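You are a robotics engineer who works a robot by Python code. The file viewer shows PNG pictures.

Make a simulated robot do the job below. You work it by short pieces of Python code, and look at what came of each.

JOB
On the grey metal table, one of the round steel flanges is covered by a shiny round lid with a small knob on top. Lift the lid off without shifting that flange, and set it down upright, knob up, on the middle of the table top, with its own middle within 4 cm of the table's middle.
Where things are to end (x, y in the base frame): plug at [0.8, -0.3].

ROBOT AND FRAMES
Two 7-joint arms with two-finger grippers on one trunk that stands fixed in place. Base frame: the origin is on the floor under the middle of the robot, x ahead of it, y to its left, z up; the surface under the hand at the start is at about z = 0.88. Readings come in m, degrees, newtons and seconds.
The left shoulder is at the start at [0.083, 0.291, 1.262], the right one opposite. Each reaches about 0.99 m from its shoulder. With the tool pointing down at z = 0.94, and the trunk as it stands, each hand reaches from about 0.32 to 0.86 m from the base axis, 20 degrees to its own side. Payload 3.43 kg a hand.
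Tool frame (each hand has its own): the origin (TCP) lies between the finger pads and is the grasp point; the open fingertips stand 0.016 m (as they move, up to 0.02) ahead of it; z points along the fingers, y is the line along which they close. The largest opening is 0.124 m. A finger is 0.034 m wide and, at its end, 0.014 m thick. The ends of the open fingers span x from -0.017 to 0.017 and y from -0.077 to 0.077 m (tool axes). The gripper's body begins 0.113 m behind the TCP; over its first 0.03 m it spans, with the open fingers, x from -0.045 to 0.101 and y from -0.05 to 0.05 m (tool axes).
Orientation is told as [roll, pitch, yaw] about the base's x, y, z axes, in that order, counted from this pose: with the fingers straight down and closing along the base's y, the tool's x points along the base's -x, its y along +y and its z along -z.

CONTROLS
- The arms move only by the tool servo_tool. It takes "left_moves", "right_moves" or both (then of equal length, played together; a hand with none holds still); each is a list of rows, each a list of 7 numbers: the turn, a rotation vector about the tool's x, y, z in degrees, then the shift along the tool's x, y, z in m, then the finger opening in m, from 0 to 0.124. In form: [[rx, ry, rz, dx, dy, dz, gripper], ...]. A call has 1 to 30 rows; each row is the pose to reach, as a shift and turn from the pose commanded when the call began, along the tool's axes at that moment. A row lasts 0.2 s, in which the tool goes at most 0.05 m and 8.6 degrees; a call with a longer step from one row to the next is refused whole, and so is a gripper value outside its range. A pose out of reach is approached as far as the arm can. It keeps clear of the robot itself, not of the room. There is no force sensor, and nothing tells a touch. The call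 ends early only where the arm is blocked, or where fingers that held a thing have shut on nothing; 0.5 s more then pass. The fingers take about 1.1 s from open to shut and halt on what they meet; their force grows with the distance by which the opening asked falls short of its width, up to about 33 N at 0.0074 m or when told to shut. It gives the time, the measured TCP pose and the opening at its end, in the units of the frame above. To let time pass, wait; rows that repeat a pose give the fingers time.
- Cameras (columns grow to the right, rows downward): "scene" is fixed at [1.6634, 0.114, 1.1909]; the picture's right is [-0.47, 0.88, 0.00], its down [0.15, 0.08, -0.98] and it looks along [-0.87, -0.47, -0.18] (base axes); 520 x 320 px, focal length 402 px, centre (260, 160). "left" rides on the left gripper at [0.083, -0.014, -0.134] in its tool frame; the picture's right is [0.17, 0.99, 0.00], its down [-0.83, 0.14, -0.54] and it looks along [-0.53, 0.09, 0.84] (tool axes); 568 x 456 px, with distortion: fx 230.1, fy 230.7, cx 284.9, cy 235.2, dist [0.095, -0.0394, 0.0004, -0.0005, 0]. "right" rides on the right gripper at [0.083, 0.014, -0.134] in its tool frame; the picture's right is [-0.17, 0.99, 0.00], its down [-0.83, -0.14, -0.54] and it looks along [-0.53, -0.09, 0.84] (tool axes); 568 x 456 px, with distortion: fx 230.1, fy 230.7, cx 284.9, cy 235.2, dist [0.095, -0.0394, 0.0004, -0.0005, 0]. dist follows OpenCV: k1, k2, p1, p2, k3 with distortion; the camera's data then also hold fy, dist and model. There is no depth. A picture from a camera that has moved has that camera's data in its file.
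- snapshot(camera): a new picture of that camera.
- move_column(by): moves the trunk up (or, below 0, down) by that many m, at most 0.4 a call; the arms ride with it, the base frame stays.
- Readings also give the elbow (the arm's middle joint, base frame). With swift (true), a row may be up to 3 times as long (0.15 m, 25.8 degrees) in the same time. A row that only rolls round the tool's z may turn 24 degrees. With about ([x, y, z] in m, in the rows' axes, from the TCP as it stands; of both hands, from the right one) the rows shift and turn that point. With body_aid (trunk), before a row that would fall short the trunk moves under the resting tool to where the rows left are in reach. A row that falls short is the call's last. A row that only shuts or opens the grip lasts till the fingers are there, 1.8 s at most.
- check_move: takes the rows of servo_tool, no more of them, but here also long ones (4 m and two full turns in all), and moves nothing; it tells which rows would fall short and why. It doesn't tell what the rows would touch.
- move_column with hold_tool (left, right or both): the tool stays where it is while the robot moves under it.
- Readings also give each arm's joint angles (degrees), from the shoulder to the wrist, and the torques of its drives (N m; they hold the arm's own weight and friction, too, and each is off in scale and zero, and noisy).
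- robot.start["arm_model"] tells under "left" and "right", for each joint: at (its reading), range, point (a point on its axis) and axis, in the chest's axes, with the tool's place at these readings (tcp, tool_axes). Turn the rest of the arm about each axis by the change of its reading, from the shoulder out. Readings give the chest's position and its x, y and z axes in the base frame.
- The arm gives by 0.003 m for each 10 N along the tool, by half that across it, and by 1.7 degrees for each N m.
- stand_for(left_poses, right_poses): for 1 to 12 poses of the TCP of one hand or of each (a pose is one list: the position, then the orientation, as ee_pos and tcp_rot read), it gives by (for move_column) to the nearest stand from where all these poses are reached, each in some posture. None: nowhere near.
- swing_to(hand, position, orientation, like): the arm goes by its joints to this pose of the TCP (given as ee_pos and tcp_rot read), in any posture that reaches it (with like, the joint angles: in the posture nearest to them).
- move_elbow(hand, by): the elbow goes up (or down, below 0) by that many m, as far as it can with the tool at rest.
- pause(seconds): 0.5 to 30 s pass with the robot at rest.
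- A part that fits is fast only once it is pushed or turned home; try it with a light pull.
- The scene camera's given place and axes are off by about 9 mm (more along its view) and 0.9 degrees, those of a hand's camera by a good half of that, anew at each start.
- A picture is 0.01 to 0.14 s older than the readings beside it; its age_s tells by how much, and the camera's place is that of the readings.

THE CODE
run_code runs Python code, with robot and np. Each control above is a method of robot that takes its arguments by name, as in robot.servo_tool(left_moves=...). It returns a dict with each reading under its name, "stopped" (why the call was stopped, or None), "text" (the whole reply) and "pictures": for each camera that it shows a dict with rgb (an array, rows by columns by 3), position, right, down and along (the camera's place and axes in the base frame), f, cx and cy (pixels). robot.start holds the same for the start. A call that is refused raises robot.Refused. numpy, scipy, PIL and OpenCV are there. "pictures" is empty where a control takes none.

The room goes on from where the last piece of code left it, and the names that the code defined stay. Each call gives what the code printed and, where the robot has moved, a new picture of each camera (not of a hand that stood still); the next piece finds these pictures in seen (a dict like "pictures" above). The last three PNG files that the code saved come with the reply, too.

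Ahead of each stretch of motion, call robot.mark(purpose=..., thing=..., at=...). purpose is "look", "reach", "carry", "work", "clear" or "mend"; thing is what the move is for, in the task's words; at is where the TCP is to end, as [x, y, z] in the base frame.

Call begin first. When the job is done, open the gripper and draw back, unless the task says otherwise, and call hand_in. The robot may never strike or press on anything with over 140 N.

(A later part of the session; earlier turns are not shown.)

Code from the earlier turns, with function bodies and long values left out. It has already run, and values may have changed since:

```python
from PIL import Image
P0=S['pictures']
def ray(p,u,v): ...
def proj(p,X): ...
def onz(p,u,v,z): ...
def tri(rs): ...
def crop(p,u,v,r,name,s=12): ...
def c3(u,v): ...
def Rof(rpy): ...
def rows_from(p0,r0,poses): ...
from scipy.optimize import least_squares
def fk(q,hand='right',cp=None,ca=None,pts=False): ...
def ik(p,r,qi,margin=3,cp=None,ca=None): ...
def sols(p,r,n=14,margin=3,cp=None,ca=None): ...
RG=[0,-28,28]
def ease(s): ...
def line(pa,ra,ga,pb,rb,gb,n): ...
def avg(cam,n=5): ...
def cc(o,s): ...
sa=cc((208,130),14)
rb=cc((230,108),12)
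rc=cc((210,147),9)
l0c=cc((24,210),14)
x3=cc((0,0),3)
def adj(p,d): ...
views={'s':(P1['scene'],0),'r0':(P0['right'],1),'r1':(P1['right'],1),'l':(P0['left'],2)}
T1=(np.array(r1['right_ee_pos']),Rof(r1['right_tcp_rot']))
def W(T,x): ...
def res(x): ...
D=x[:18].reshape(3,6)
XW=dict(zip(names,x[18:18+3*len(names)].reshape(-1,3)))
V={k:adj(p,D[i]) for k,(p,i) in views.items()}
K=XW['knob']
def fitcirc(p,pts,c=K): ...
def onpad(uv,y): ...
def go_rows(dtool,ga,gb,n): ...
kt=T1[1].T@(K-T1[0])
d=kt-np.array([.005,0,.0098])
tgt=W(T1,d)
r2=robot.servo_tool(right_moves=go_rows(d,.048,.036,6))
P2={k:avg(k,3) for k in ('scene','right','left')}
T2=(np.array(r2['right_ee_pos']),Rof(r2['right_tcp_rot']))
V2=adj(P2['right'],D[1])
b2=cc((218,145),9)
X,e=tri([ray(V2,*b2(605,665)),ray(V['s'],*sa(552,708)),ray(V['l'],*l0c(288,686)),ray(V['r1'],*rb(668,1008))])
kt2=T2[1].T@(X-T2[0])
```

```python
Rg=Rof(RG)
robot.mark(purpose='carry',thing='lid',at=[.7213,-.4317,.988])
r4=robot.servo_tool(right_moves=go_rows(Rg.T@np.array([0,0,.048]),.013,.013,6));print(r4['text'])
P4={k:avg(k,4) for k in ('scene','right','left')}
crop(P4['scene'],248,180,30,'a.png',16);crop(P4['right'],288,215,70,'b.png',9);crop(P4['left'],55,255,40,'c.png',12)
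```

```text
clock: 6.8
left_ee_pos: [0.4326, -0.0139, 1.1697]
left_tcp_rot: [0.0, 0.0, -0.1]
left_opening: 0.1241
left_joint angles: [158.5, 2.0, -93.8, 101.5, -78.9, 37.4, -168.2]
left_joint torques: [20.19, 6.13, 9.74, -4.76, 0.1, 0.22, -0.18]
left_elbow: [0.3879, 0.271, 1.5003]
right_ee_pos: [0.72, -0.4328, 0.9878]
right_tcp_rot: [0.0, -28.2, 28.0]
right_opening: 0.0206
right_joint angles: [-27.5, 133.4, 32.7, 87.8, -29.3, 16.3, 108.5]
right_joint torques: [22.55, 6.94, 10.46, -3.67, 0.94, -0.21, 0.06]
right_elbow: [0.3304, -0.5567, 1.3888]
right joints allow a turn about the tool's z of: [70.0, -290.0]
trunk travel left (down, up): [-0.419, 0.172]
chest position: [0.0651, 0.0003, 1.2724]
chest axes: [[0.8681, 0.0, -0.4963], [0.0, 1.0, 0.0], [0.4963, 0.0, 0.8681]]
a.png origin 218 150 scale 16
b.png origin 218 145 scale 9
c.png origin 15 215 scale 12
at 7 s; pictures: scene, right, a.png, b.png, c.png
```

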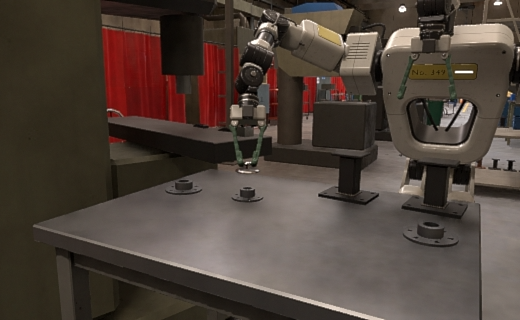

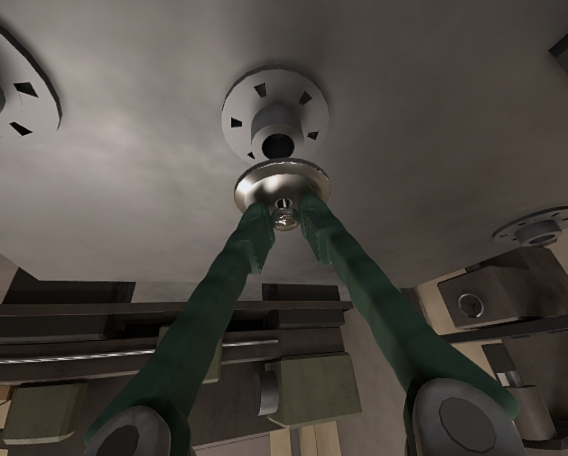

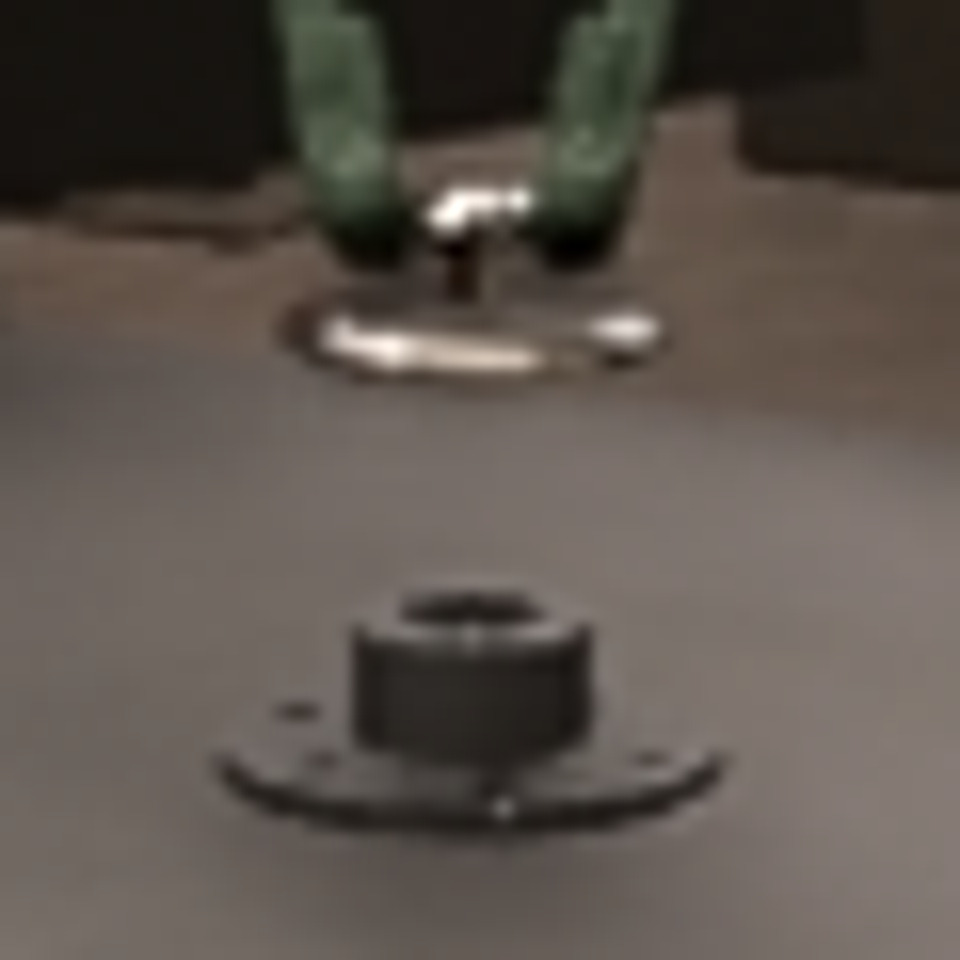

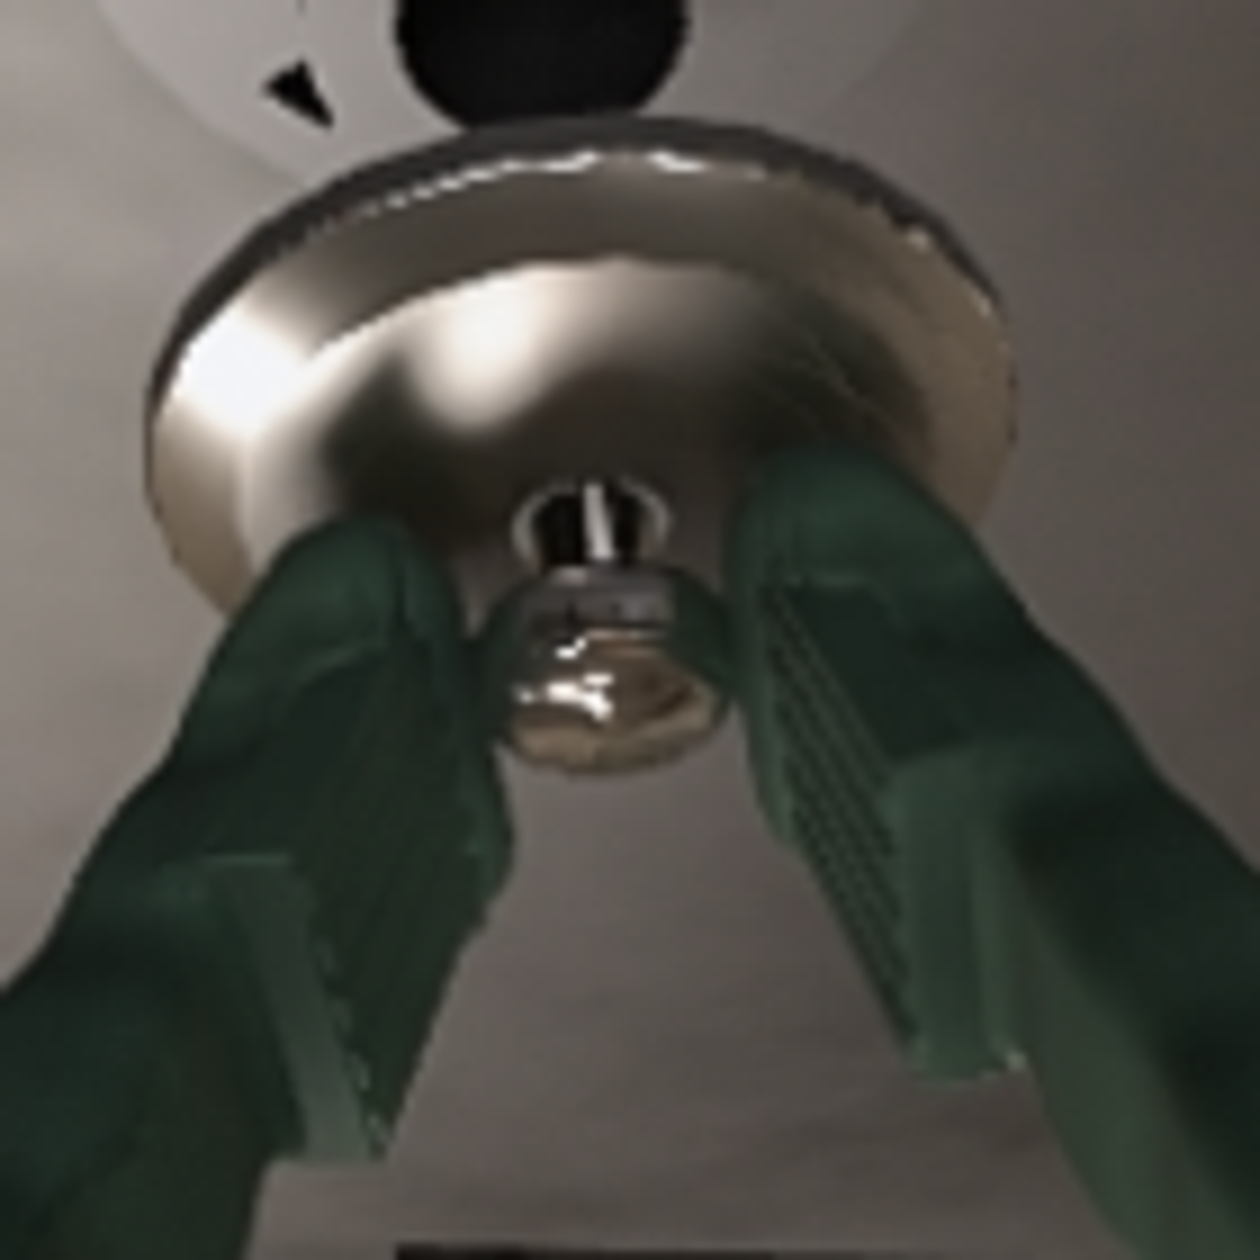

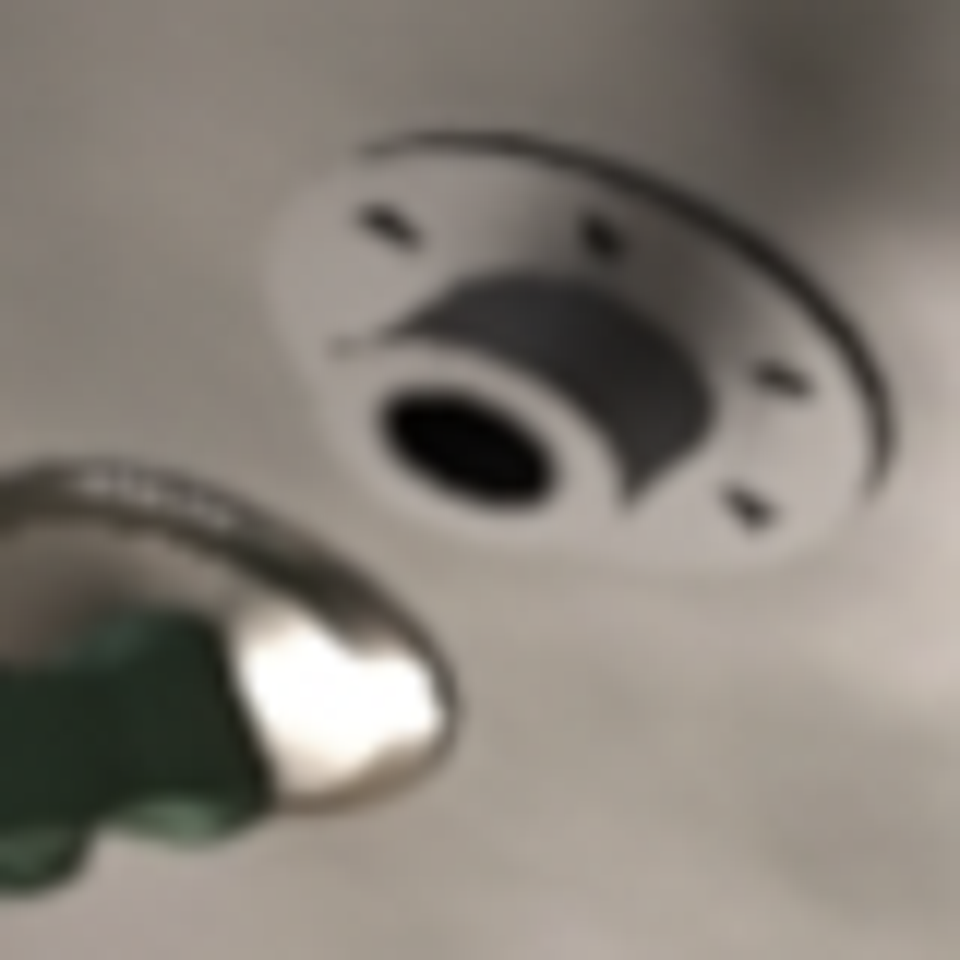

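```python
T4=(np.array(r4['right_ee_pos']),Rof(r4['right_tcp_rot']))
V4=adj(P4['right'],D[1]);a4=cc((218,150),16);l4=cc((15,215),12)
print('bore',tri([ray(V['s'],*a4(472,610)),ray(V['l'],*l4(467,450)),ray(V4,*b2(543,22))]))
K4=W(T4,kt2);print('knob',K4)
print('lid lower edge',fitcirc(V4,[b2(*a) for a in [(630,115),(470,130),(330,182),(220,275),(150,410),(780,135),(900,195),(990,300)]],K4))
print('lid rim top',fitcirc(V4,[b2(*a) for a in [(630,153),(470,175),(330,222),(170,385),(780,175),(915,232),(1015,390),(175,545),(990,510)]],K4))
o,dd=ray(V['s'],*a4(472,388));t=((K4-o)[:2]@dd[:2])/(dd[:2]@dd[:2])-.0336;print('front lower edge',o+t*dd)
mid=np.mean([XW[n] for n in ('cnr','cfr','cnl','cfl')],0);print('table middle',mid)
crop(P4['right'],277,125,65,'b.png',9)
print(K4-T4[0])
for xy in ([.8,-.3],[.798,-.302]):
    print(robot.check_move(right_moves=rows_from(T4[0],RG,[([*xy,.95],RG,.013),([*xy,.908],RG,.013)]))['text'])
```

```text
bore (array([ 0.7210165 , -0.4318467 ,  0.90808598]), [0.0008, 0.0006, 0.0011])
knob [ 0.71944168 -0.4334403   0.97738207]
lid lower edge (array([0.0331, 0.9596]), array([ 0.3, -0.2, -0.8, -1.8, -1.5,  1. ,  1.2,  1.7]))
lid rim top (array([0.0336, 0.9637]), array([ 0.5, -0.5, -0.7, -2.1,  0.8,  1.4,  1.5, -2.5,  1.5]))
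front lower edge [ 0.74780613 -0.41703456  0.95459473]
table middle [ 0.79834    -0.30307183  0.8780714 ]
b.png origin 212 60 scale 9
[-0.00055832 -0.0006403  -0.01041793]
every row is in reach
every row is in reach
at 7 s; pictures: scene, b.png
```

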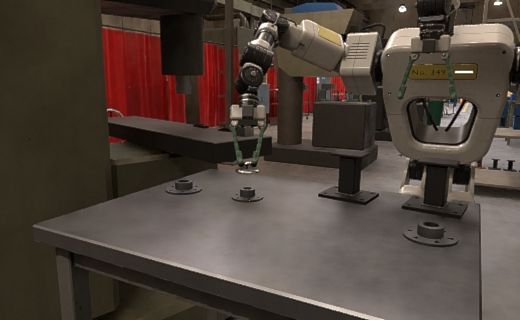

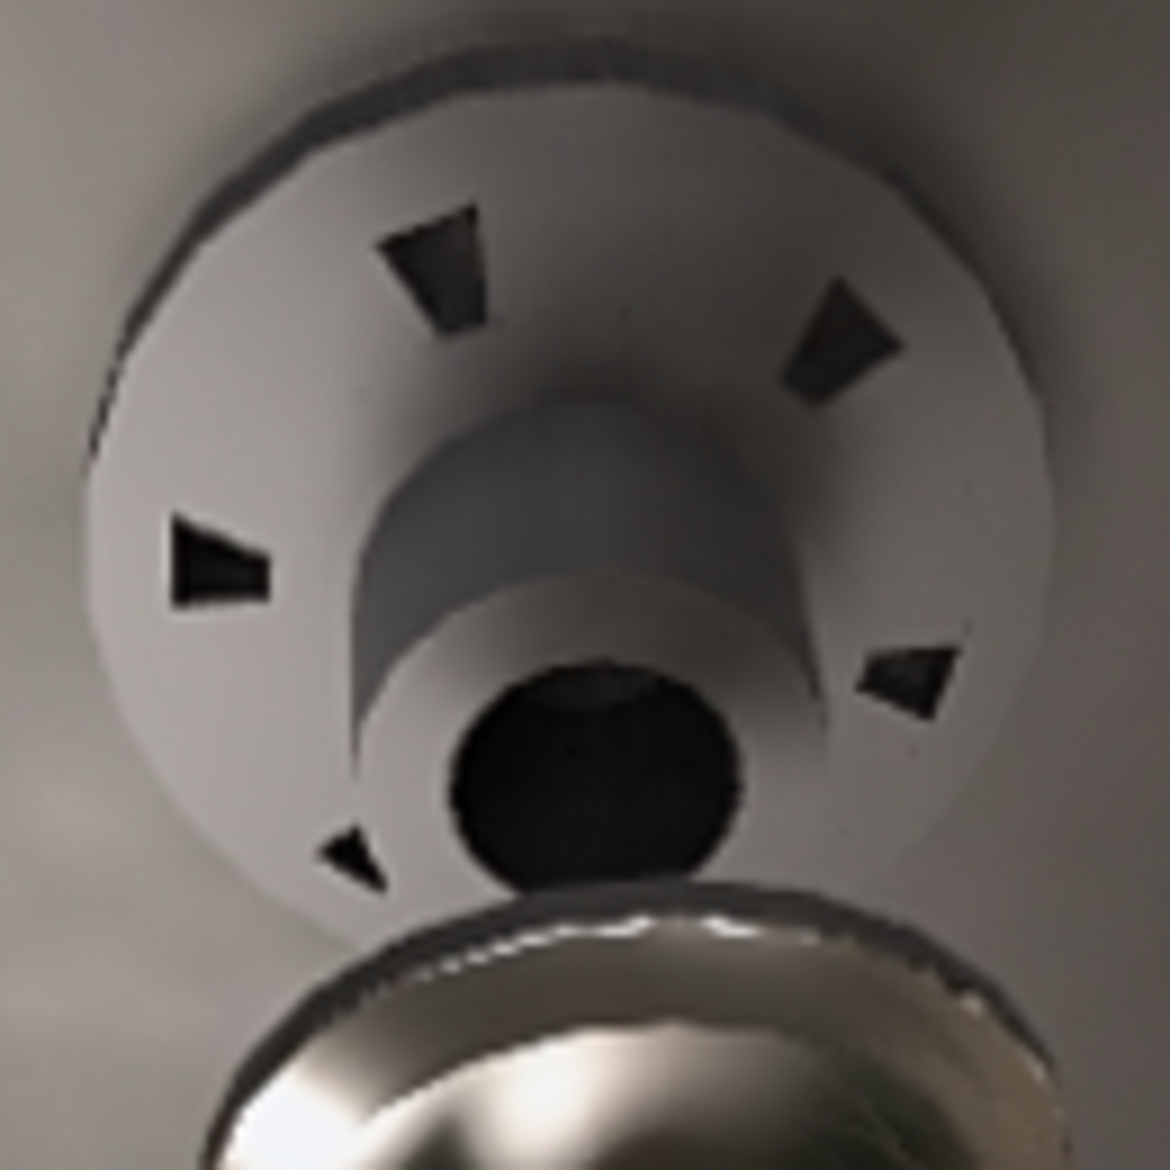

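```python
cs=[tri([ray(V['r0'],*x3(*a)),ray(V['l'],*x3(*b))])[0] for a,b in [((1610,413),(358,612)),((1525,586),(365,725))]]
print('stand top corners',np.round(cs,3))
A=T4[0];B=np.array([.7995,-.3005,.9097])
body=[B+Rg@np.array([xx,.06,zz]) for xx in (-.045,.03,.101) for zz in (-.113,-.16)]
gap=min(np.linalg.norm(b-c) for b in body for c in cs);print('gap',gap)
n=12;poses=[]
hz=[0,.01,.04,.10,.20,.34,.51,.68,.82,.92,.975,1]
for i in range(1,n+1):
    s=ease(min(1,i/9));p=A+(B-A)*np.array([s,s,hz[i-1]]);poses.append((p,RG,.013))
rows=rows_from(A,RG,poses);c=robot.check_move(right_moves=rows)['text'];print(c)
if gap>.05 and 'every row' in c:
    robot.mark(purpose='carry',thing='lid',at=B.tolist())
    r5=robot.servo_tool(right_moves=rows);print(r5['text'])
    P5={k:avg(k,4) for k in ('scene','right','left')}
    u,v=proj(V['s'],[.8,-.3,.89])[0].round().astype(int);crop(P5['scene'],u,v,30,'a.png',16);crop(P5['right'],288,215,70,'b.png',9)
    u,v=proj(V['l'],[.8,-.3,.89])[0].round().astype(int);crop(P5['left'],u,v,40,'c.png',12)
```

```text
stand top corners [[ 0.529 -0.222  1.005]
 [ 0.595 -0.231  1.005]]
gap 0.09849097709318895
every row is in reach
clock: 9.4
left_ee_pos: [0.4323, -0.0139, 1.1698]
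left_tcp_rot: [0.0, 0.0, -0.1]
left_opening: 0.1241
left_joint angles: [158.4, 2.0, -93.9, 101.6, -78.8, 37.3, -168.1]
left_joint torques: [20.94, 5.23, 9.77, -5.32, 0.09, 0.27, -0.2]
left_elbow: [0.3836, 0.2721, 1.5033]
right_ee_pos: [0.8006, -0.3003, 0.9118]
right_tcp_rot: [0.1, -28.2, 28.0]
right_opening: 0.0206
right_joint angles: [-54.9, 146.7, 64.3, 68.7, -42.1, 7.0, 103.4]
right_joint torques: [26.34, 0.33, 9.84, -1.11, 0.93, -0.25, 0.05]
right_elbow: [0.4226, -0.4772, 1.2798]
right joints allow a turn about the tool's z of: [80.0, -270.0]
trunk travel left (down, up): [-0.419, 0.172]
chest position: [0.0648, -0.0004, 1.2729]
chest axes: [[0.8689, 0.0, -0.495], [0.0, 1.0, 0.0], [0.495, 0.0, 0.8689]]
a.png origin 248 179 scale 16
b.png origin 218 145 scale 9
c.png origin 97 242 scale 12
at 9 s; pictures: scene, right, a.png, b.png, c.png
```

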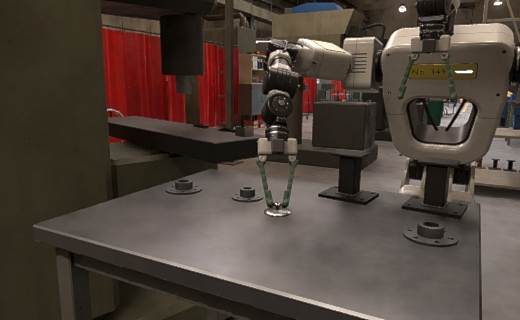

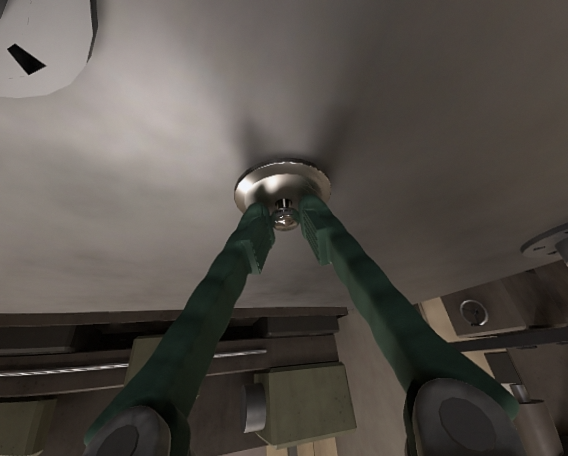

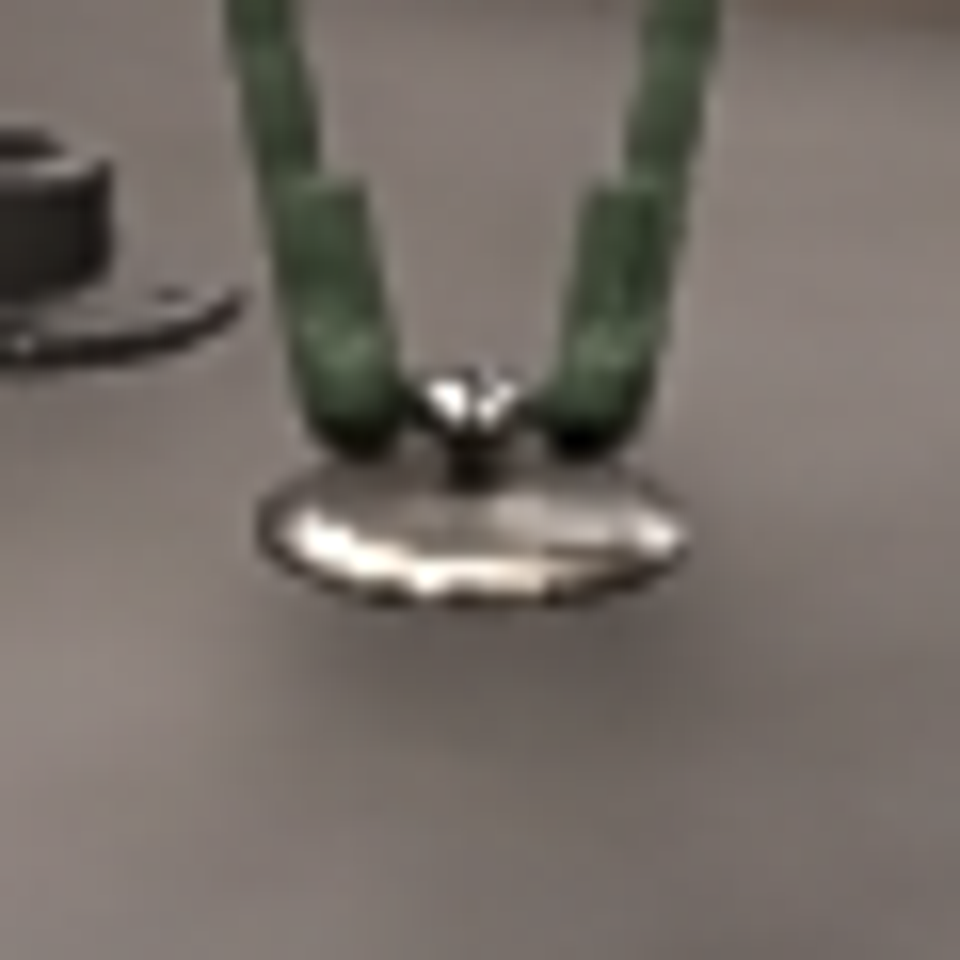

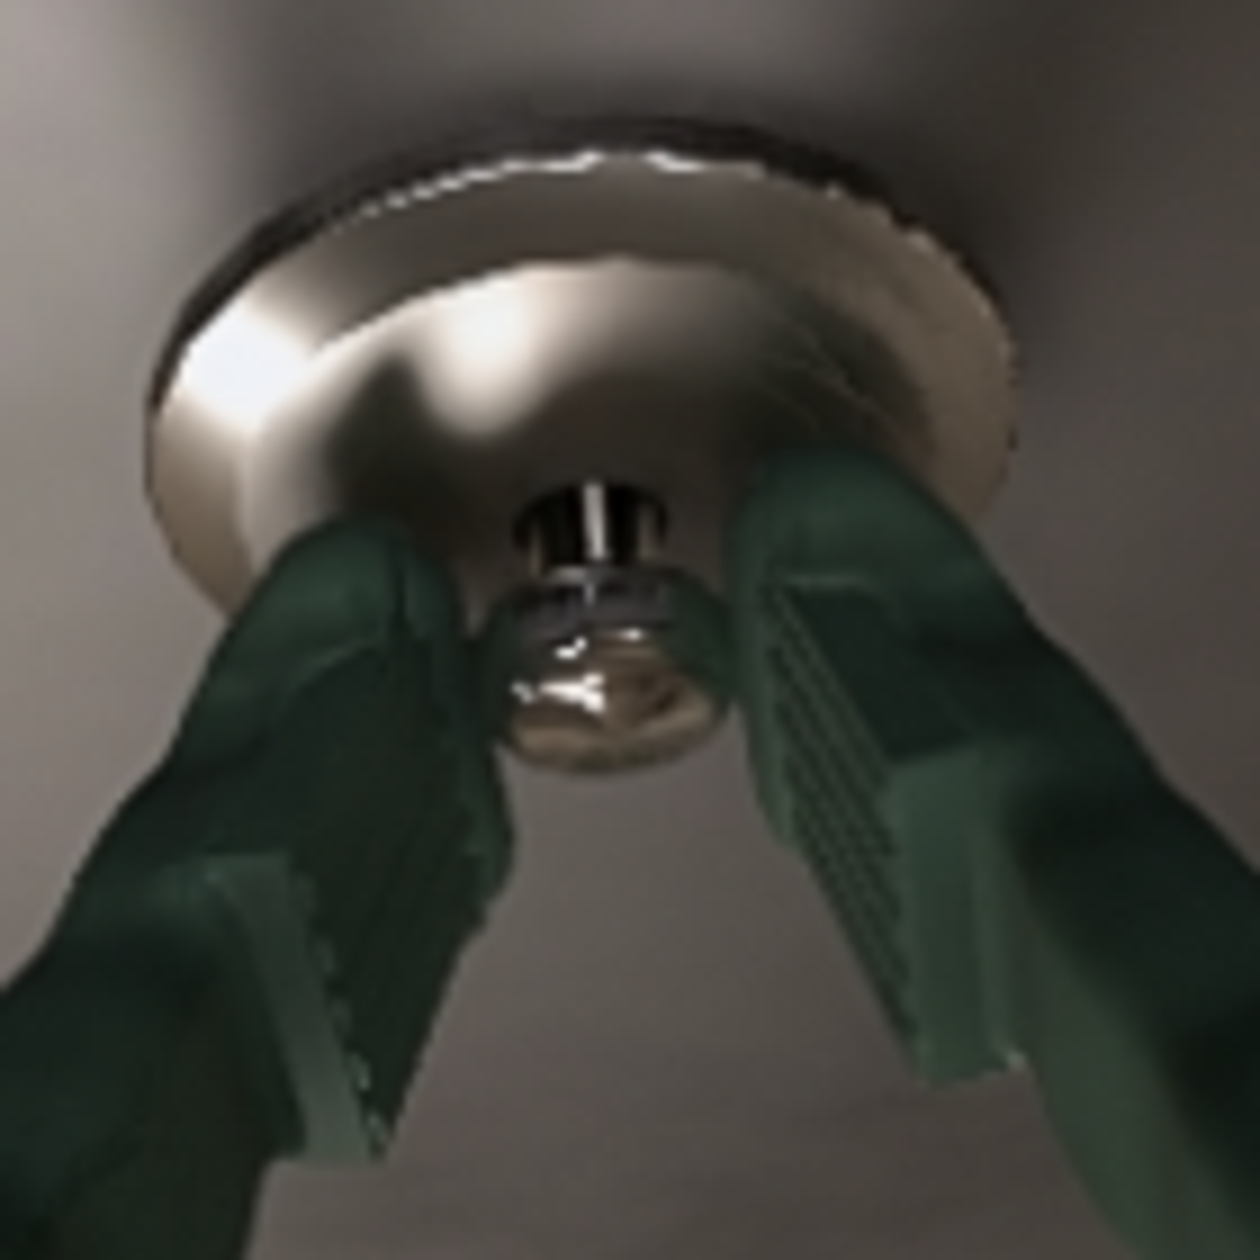

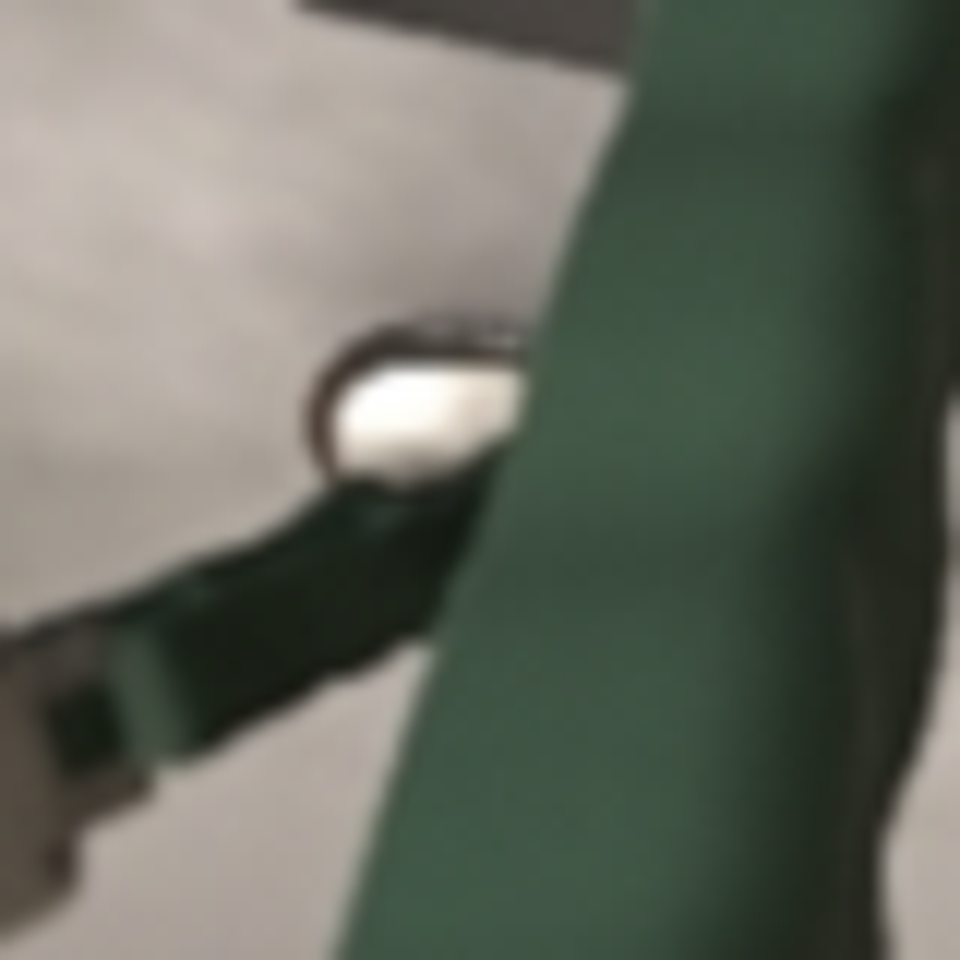

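```python
robot.mark(purpose='carry',thing='lid',at=[.8006,-.3003,.9095])
r6=robot.servo_tool(right_moves=go_rows(Rg.T@np.array([0,0,-.0023]),.013,.013,1));print(r6['text'])
```

```text
clock: 9.9
left_ee_pos: [0.4325, -0.0133, 1.1703]
left_tcp_rot: [0.0, 0.0, -0.1]
left_opening: 0.1241
left_joint angles: [158.4, 2.0, -93.9, 101.6, -78.8, 37.3, -168.1]
left_joint torques: [20.37, 5.72, 9.54, -4.87, 0.12, 0.25, -0.11]
left_elbow: [0.3836, 0.2721, 1.5033]
right_ee_pos: [0.8006, -0.3003, 0.9117]
right_tcp_rot: [0.1, -28.4, 27.9]
right_opening: 0.0206
right_joint angles: [-55.0, 146.7, 64.2, 68.7, -41.9, 7.0, 103.4]
right_joint torques: [23.2, 0.61, 8.36, -1.01, 0.37, -0.05, 0.02]
right_elbow: [0.4226, -0.4772, 1.2798]
right joints allow a turn about the tool's z of: [80.0, -270.0]
trunk travel left (down, up): [-0.419, 0.172]
chest position: [0.0653, 0.0001, 1.2732]
chest axes: [[0.8692, -0.0001, -0.4945], [0.0, 1.0, -0.0002], [0.4945, 0.0001, 0.8692]]
at 10 s; pictures: scene
```

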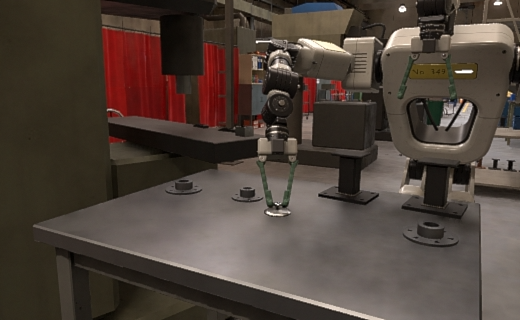

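```python
up=Rg.T@np.array([0,0,.0025])
rows=[[0,0,0,*map(float,up),.03],[0,0,0,*map(float,up),.05]]
for i in range(1,8):
    s=ease(i/7);rows.append([0,0,0,*map(float,up+np.array([0,0,-.14])*s),float(.05+.04*s)])
end=np.array(r6['right_ee_pos'])+Rg@np.array([0,0,-.14])
c=robot.check_move(right_moves=rows)['text'];print(c)
robot.mark(purpose='clear',thing='lid',at=end.round(3).tolist())
r7=robot.servo_tool(right_moves=rows);print(r7['text'])
P7={k:avg(k,4) for k in ('scene','right','left')}
crop(P7['scene'],264,200,38,'a.png',14)
V7=adj(P7['right'],D[1]);u,v=proj(V7,[.8,-.3,.89])[0].round().astype(int);crop(P7['right'],u,v,50,'b.png',10)
print('knob expected',proj(V7,[.8,-.3,.901]),proj(V['s'],[.8,-.3,.901]))
im=np.vstack([P0['scene']['rgb'][160:255,155:470],P7['scene']['rgb'][160:255,155:470]]);Image.fromarray(im).resize((im.shape[1]*5,im.shape[0]*5),Image.BICUBIC).save('c.png')
```

```text
every row is in reach
clock: 12.2
left_ee_pos: [0.434, -0.0128, 1.1708]
left_tcp_rot: [0.0, 0.0, -0.1]
left_opening: 0.1241
left_joint angles: [158.3, 2.0, -93.9, 101.6, -78.8, 37.3, -168.1]
left_joint torques: [20.73, 5.82, 9.3, -4.81, 0.14, 0.22, -0.18]
left_elbow: [0.3854, 0.2755, 1.5024]
right_ee_pos: [0.7415, -0.33, 1.0336]
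right_tcp_rot: [0.2, -28.0, 27.9]
right_opening: 0.0883
right_joint angles: [-40.9, 135.6, 67.1, 86.3, -54.4, 7.1, 107.6]
right_joint torques: [24.87, 2.78, 12.5, -1.87, 0.91, -0.15, 0.02]
right_elbow: [0.3651, -0.5393, 1.3463]
right joints allow a turn about the tool's z of: [70.0, -290.0]
trunk travel left (down, up): [-0.419, 0.172]
chest position: [0.0639, 0.0005, 1.2733]
chest axes: [[0.8689, 0.0, -0.495], [0.0, 1.0, 0.0], [0.495, 0.0, 0.8689]]
a.png origin 226 162 scale 14
b.png origin 235 106 scale 10
knob expected [[285.48853075 163.02598715]] [[277.85562436 204.27755043]]
at 12 s; pictures: scene, right, a.png, b.png, c.png
```

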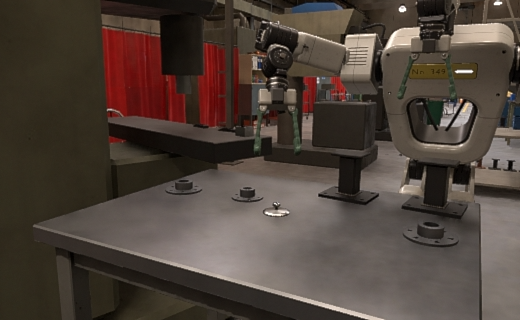

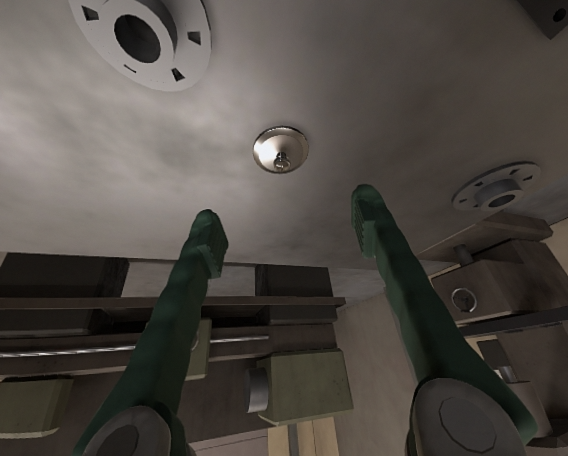

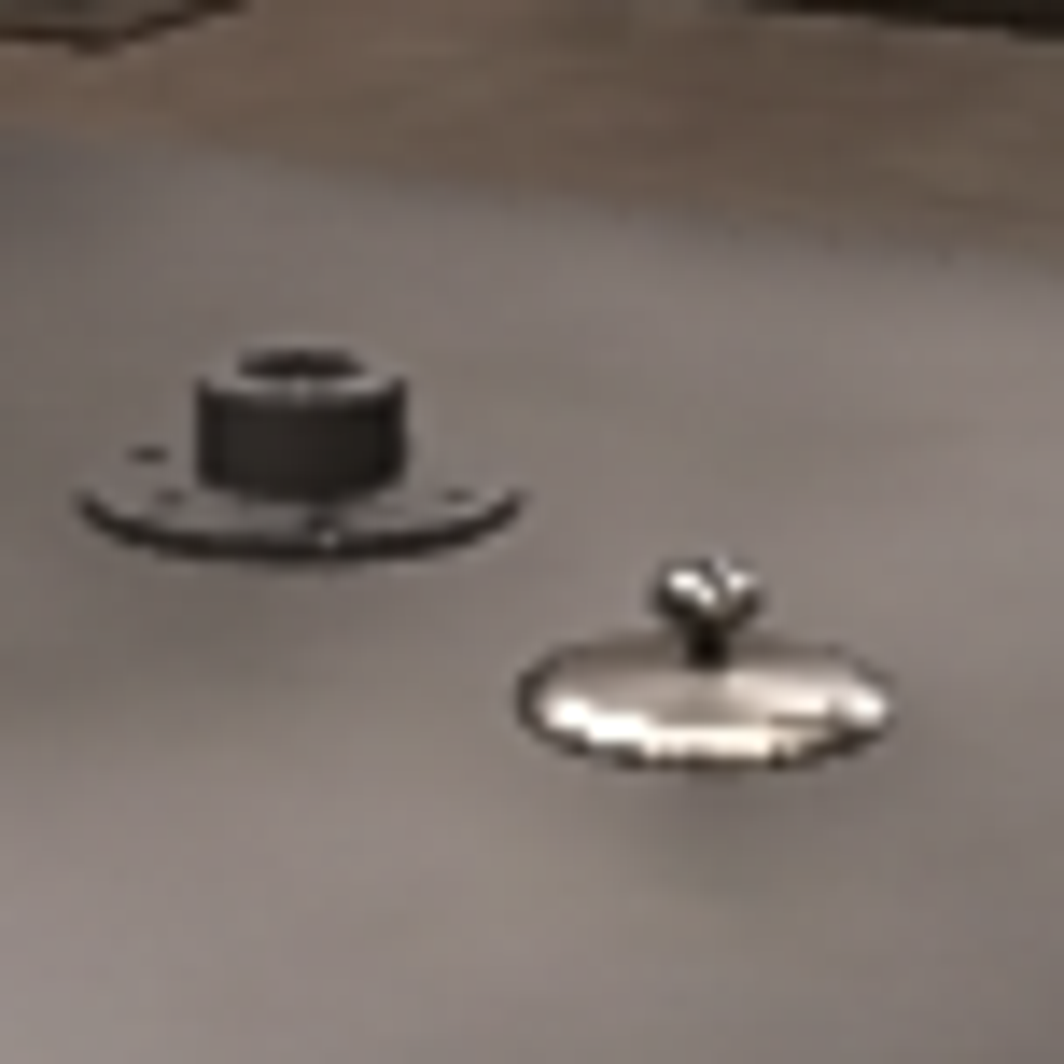

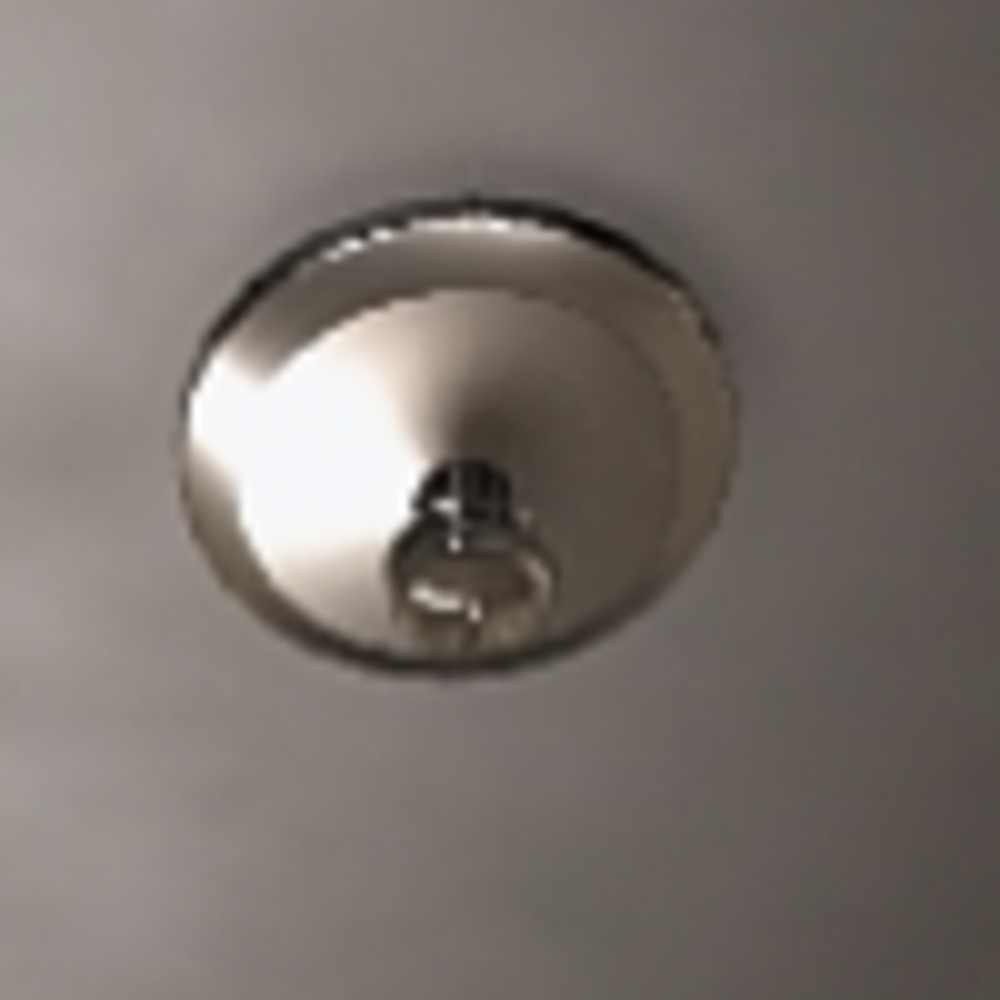

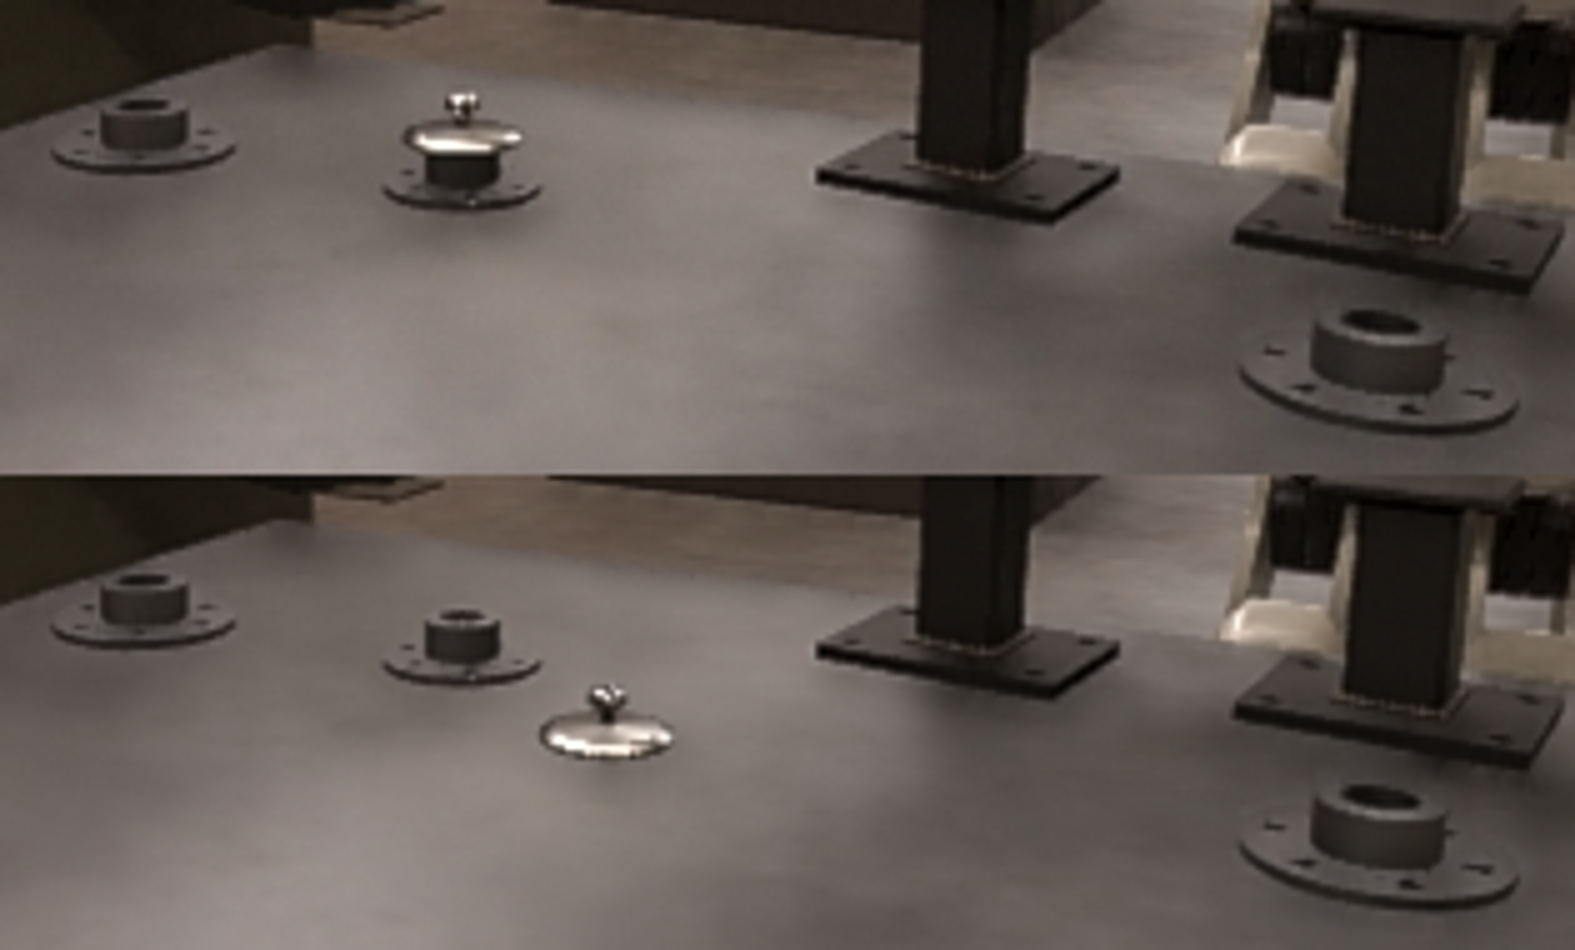

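```python
X,e=tri([ray(V['s'],*cc((226,162),14)(707,596)),ray(V7,*cc((235,106),10)(470,582))])
print(X,e,np.linalg.norm(X[:2]-[.8,-.3]),np.linalg.norm(X[:2]-mid[:2]))
```

```text
[ 0.80284659 -0.30289607  0.90061169] [0.0005, 0.0005] 0.004060825026221682 0.004510014881325031
at 12 s; pictures: none, as the robot has not moved
```

Request:
hand_in()

```text
Handed in.
```

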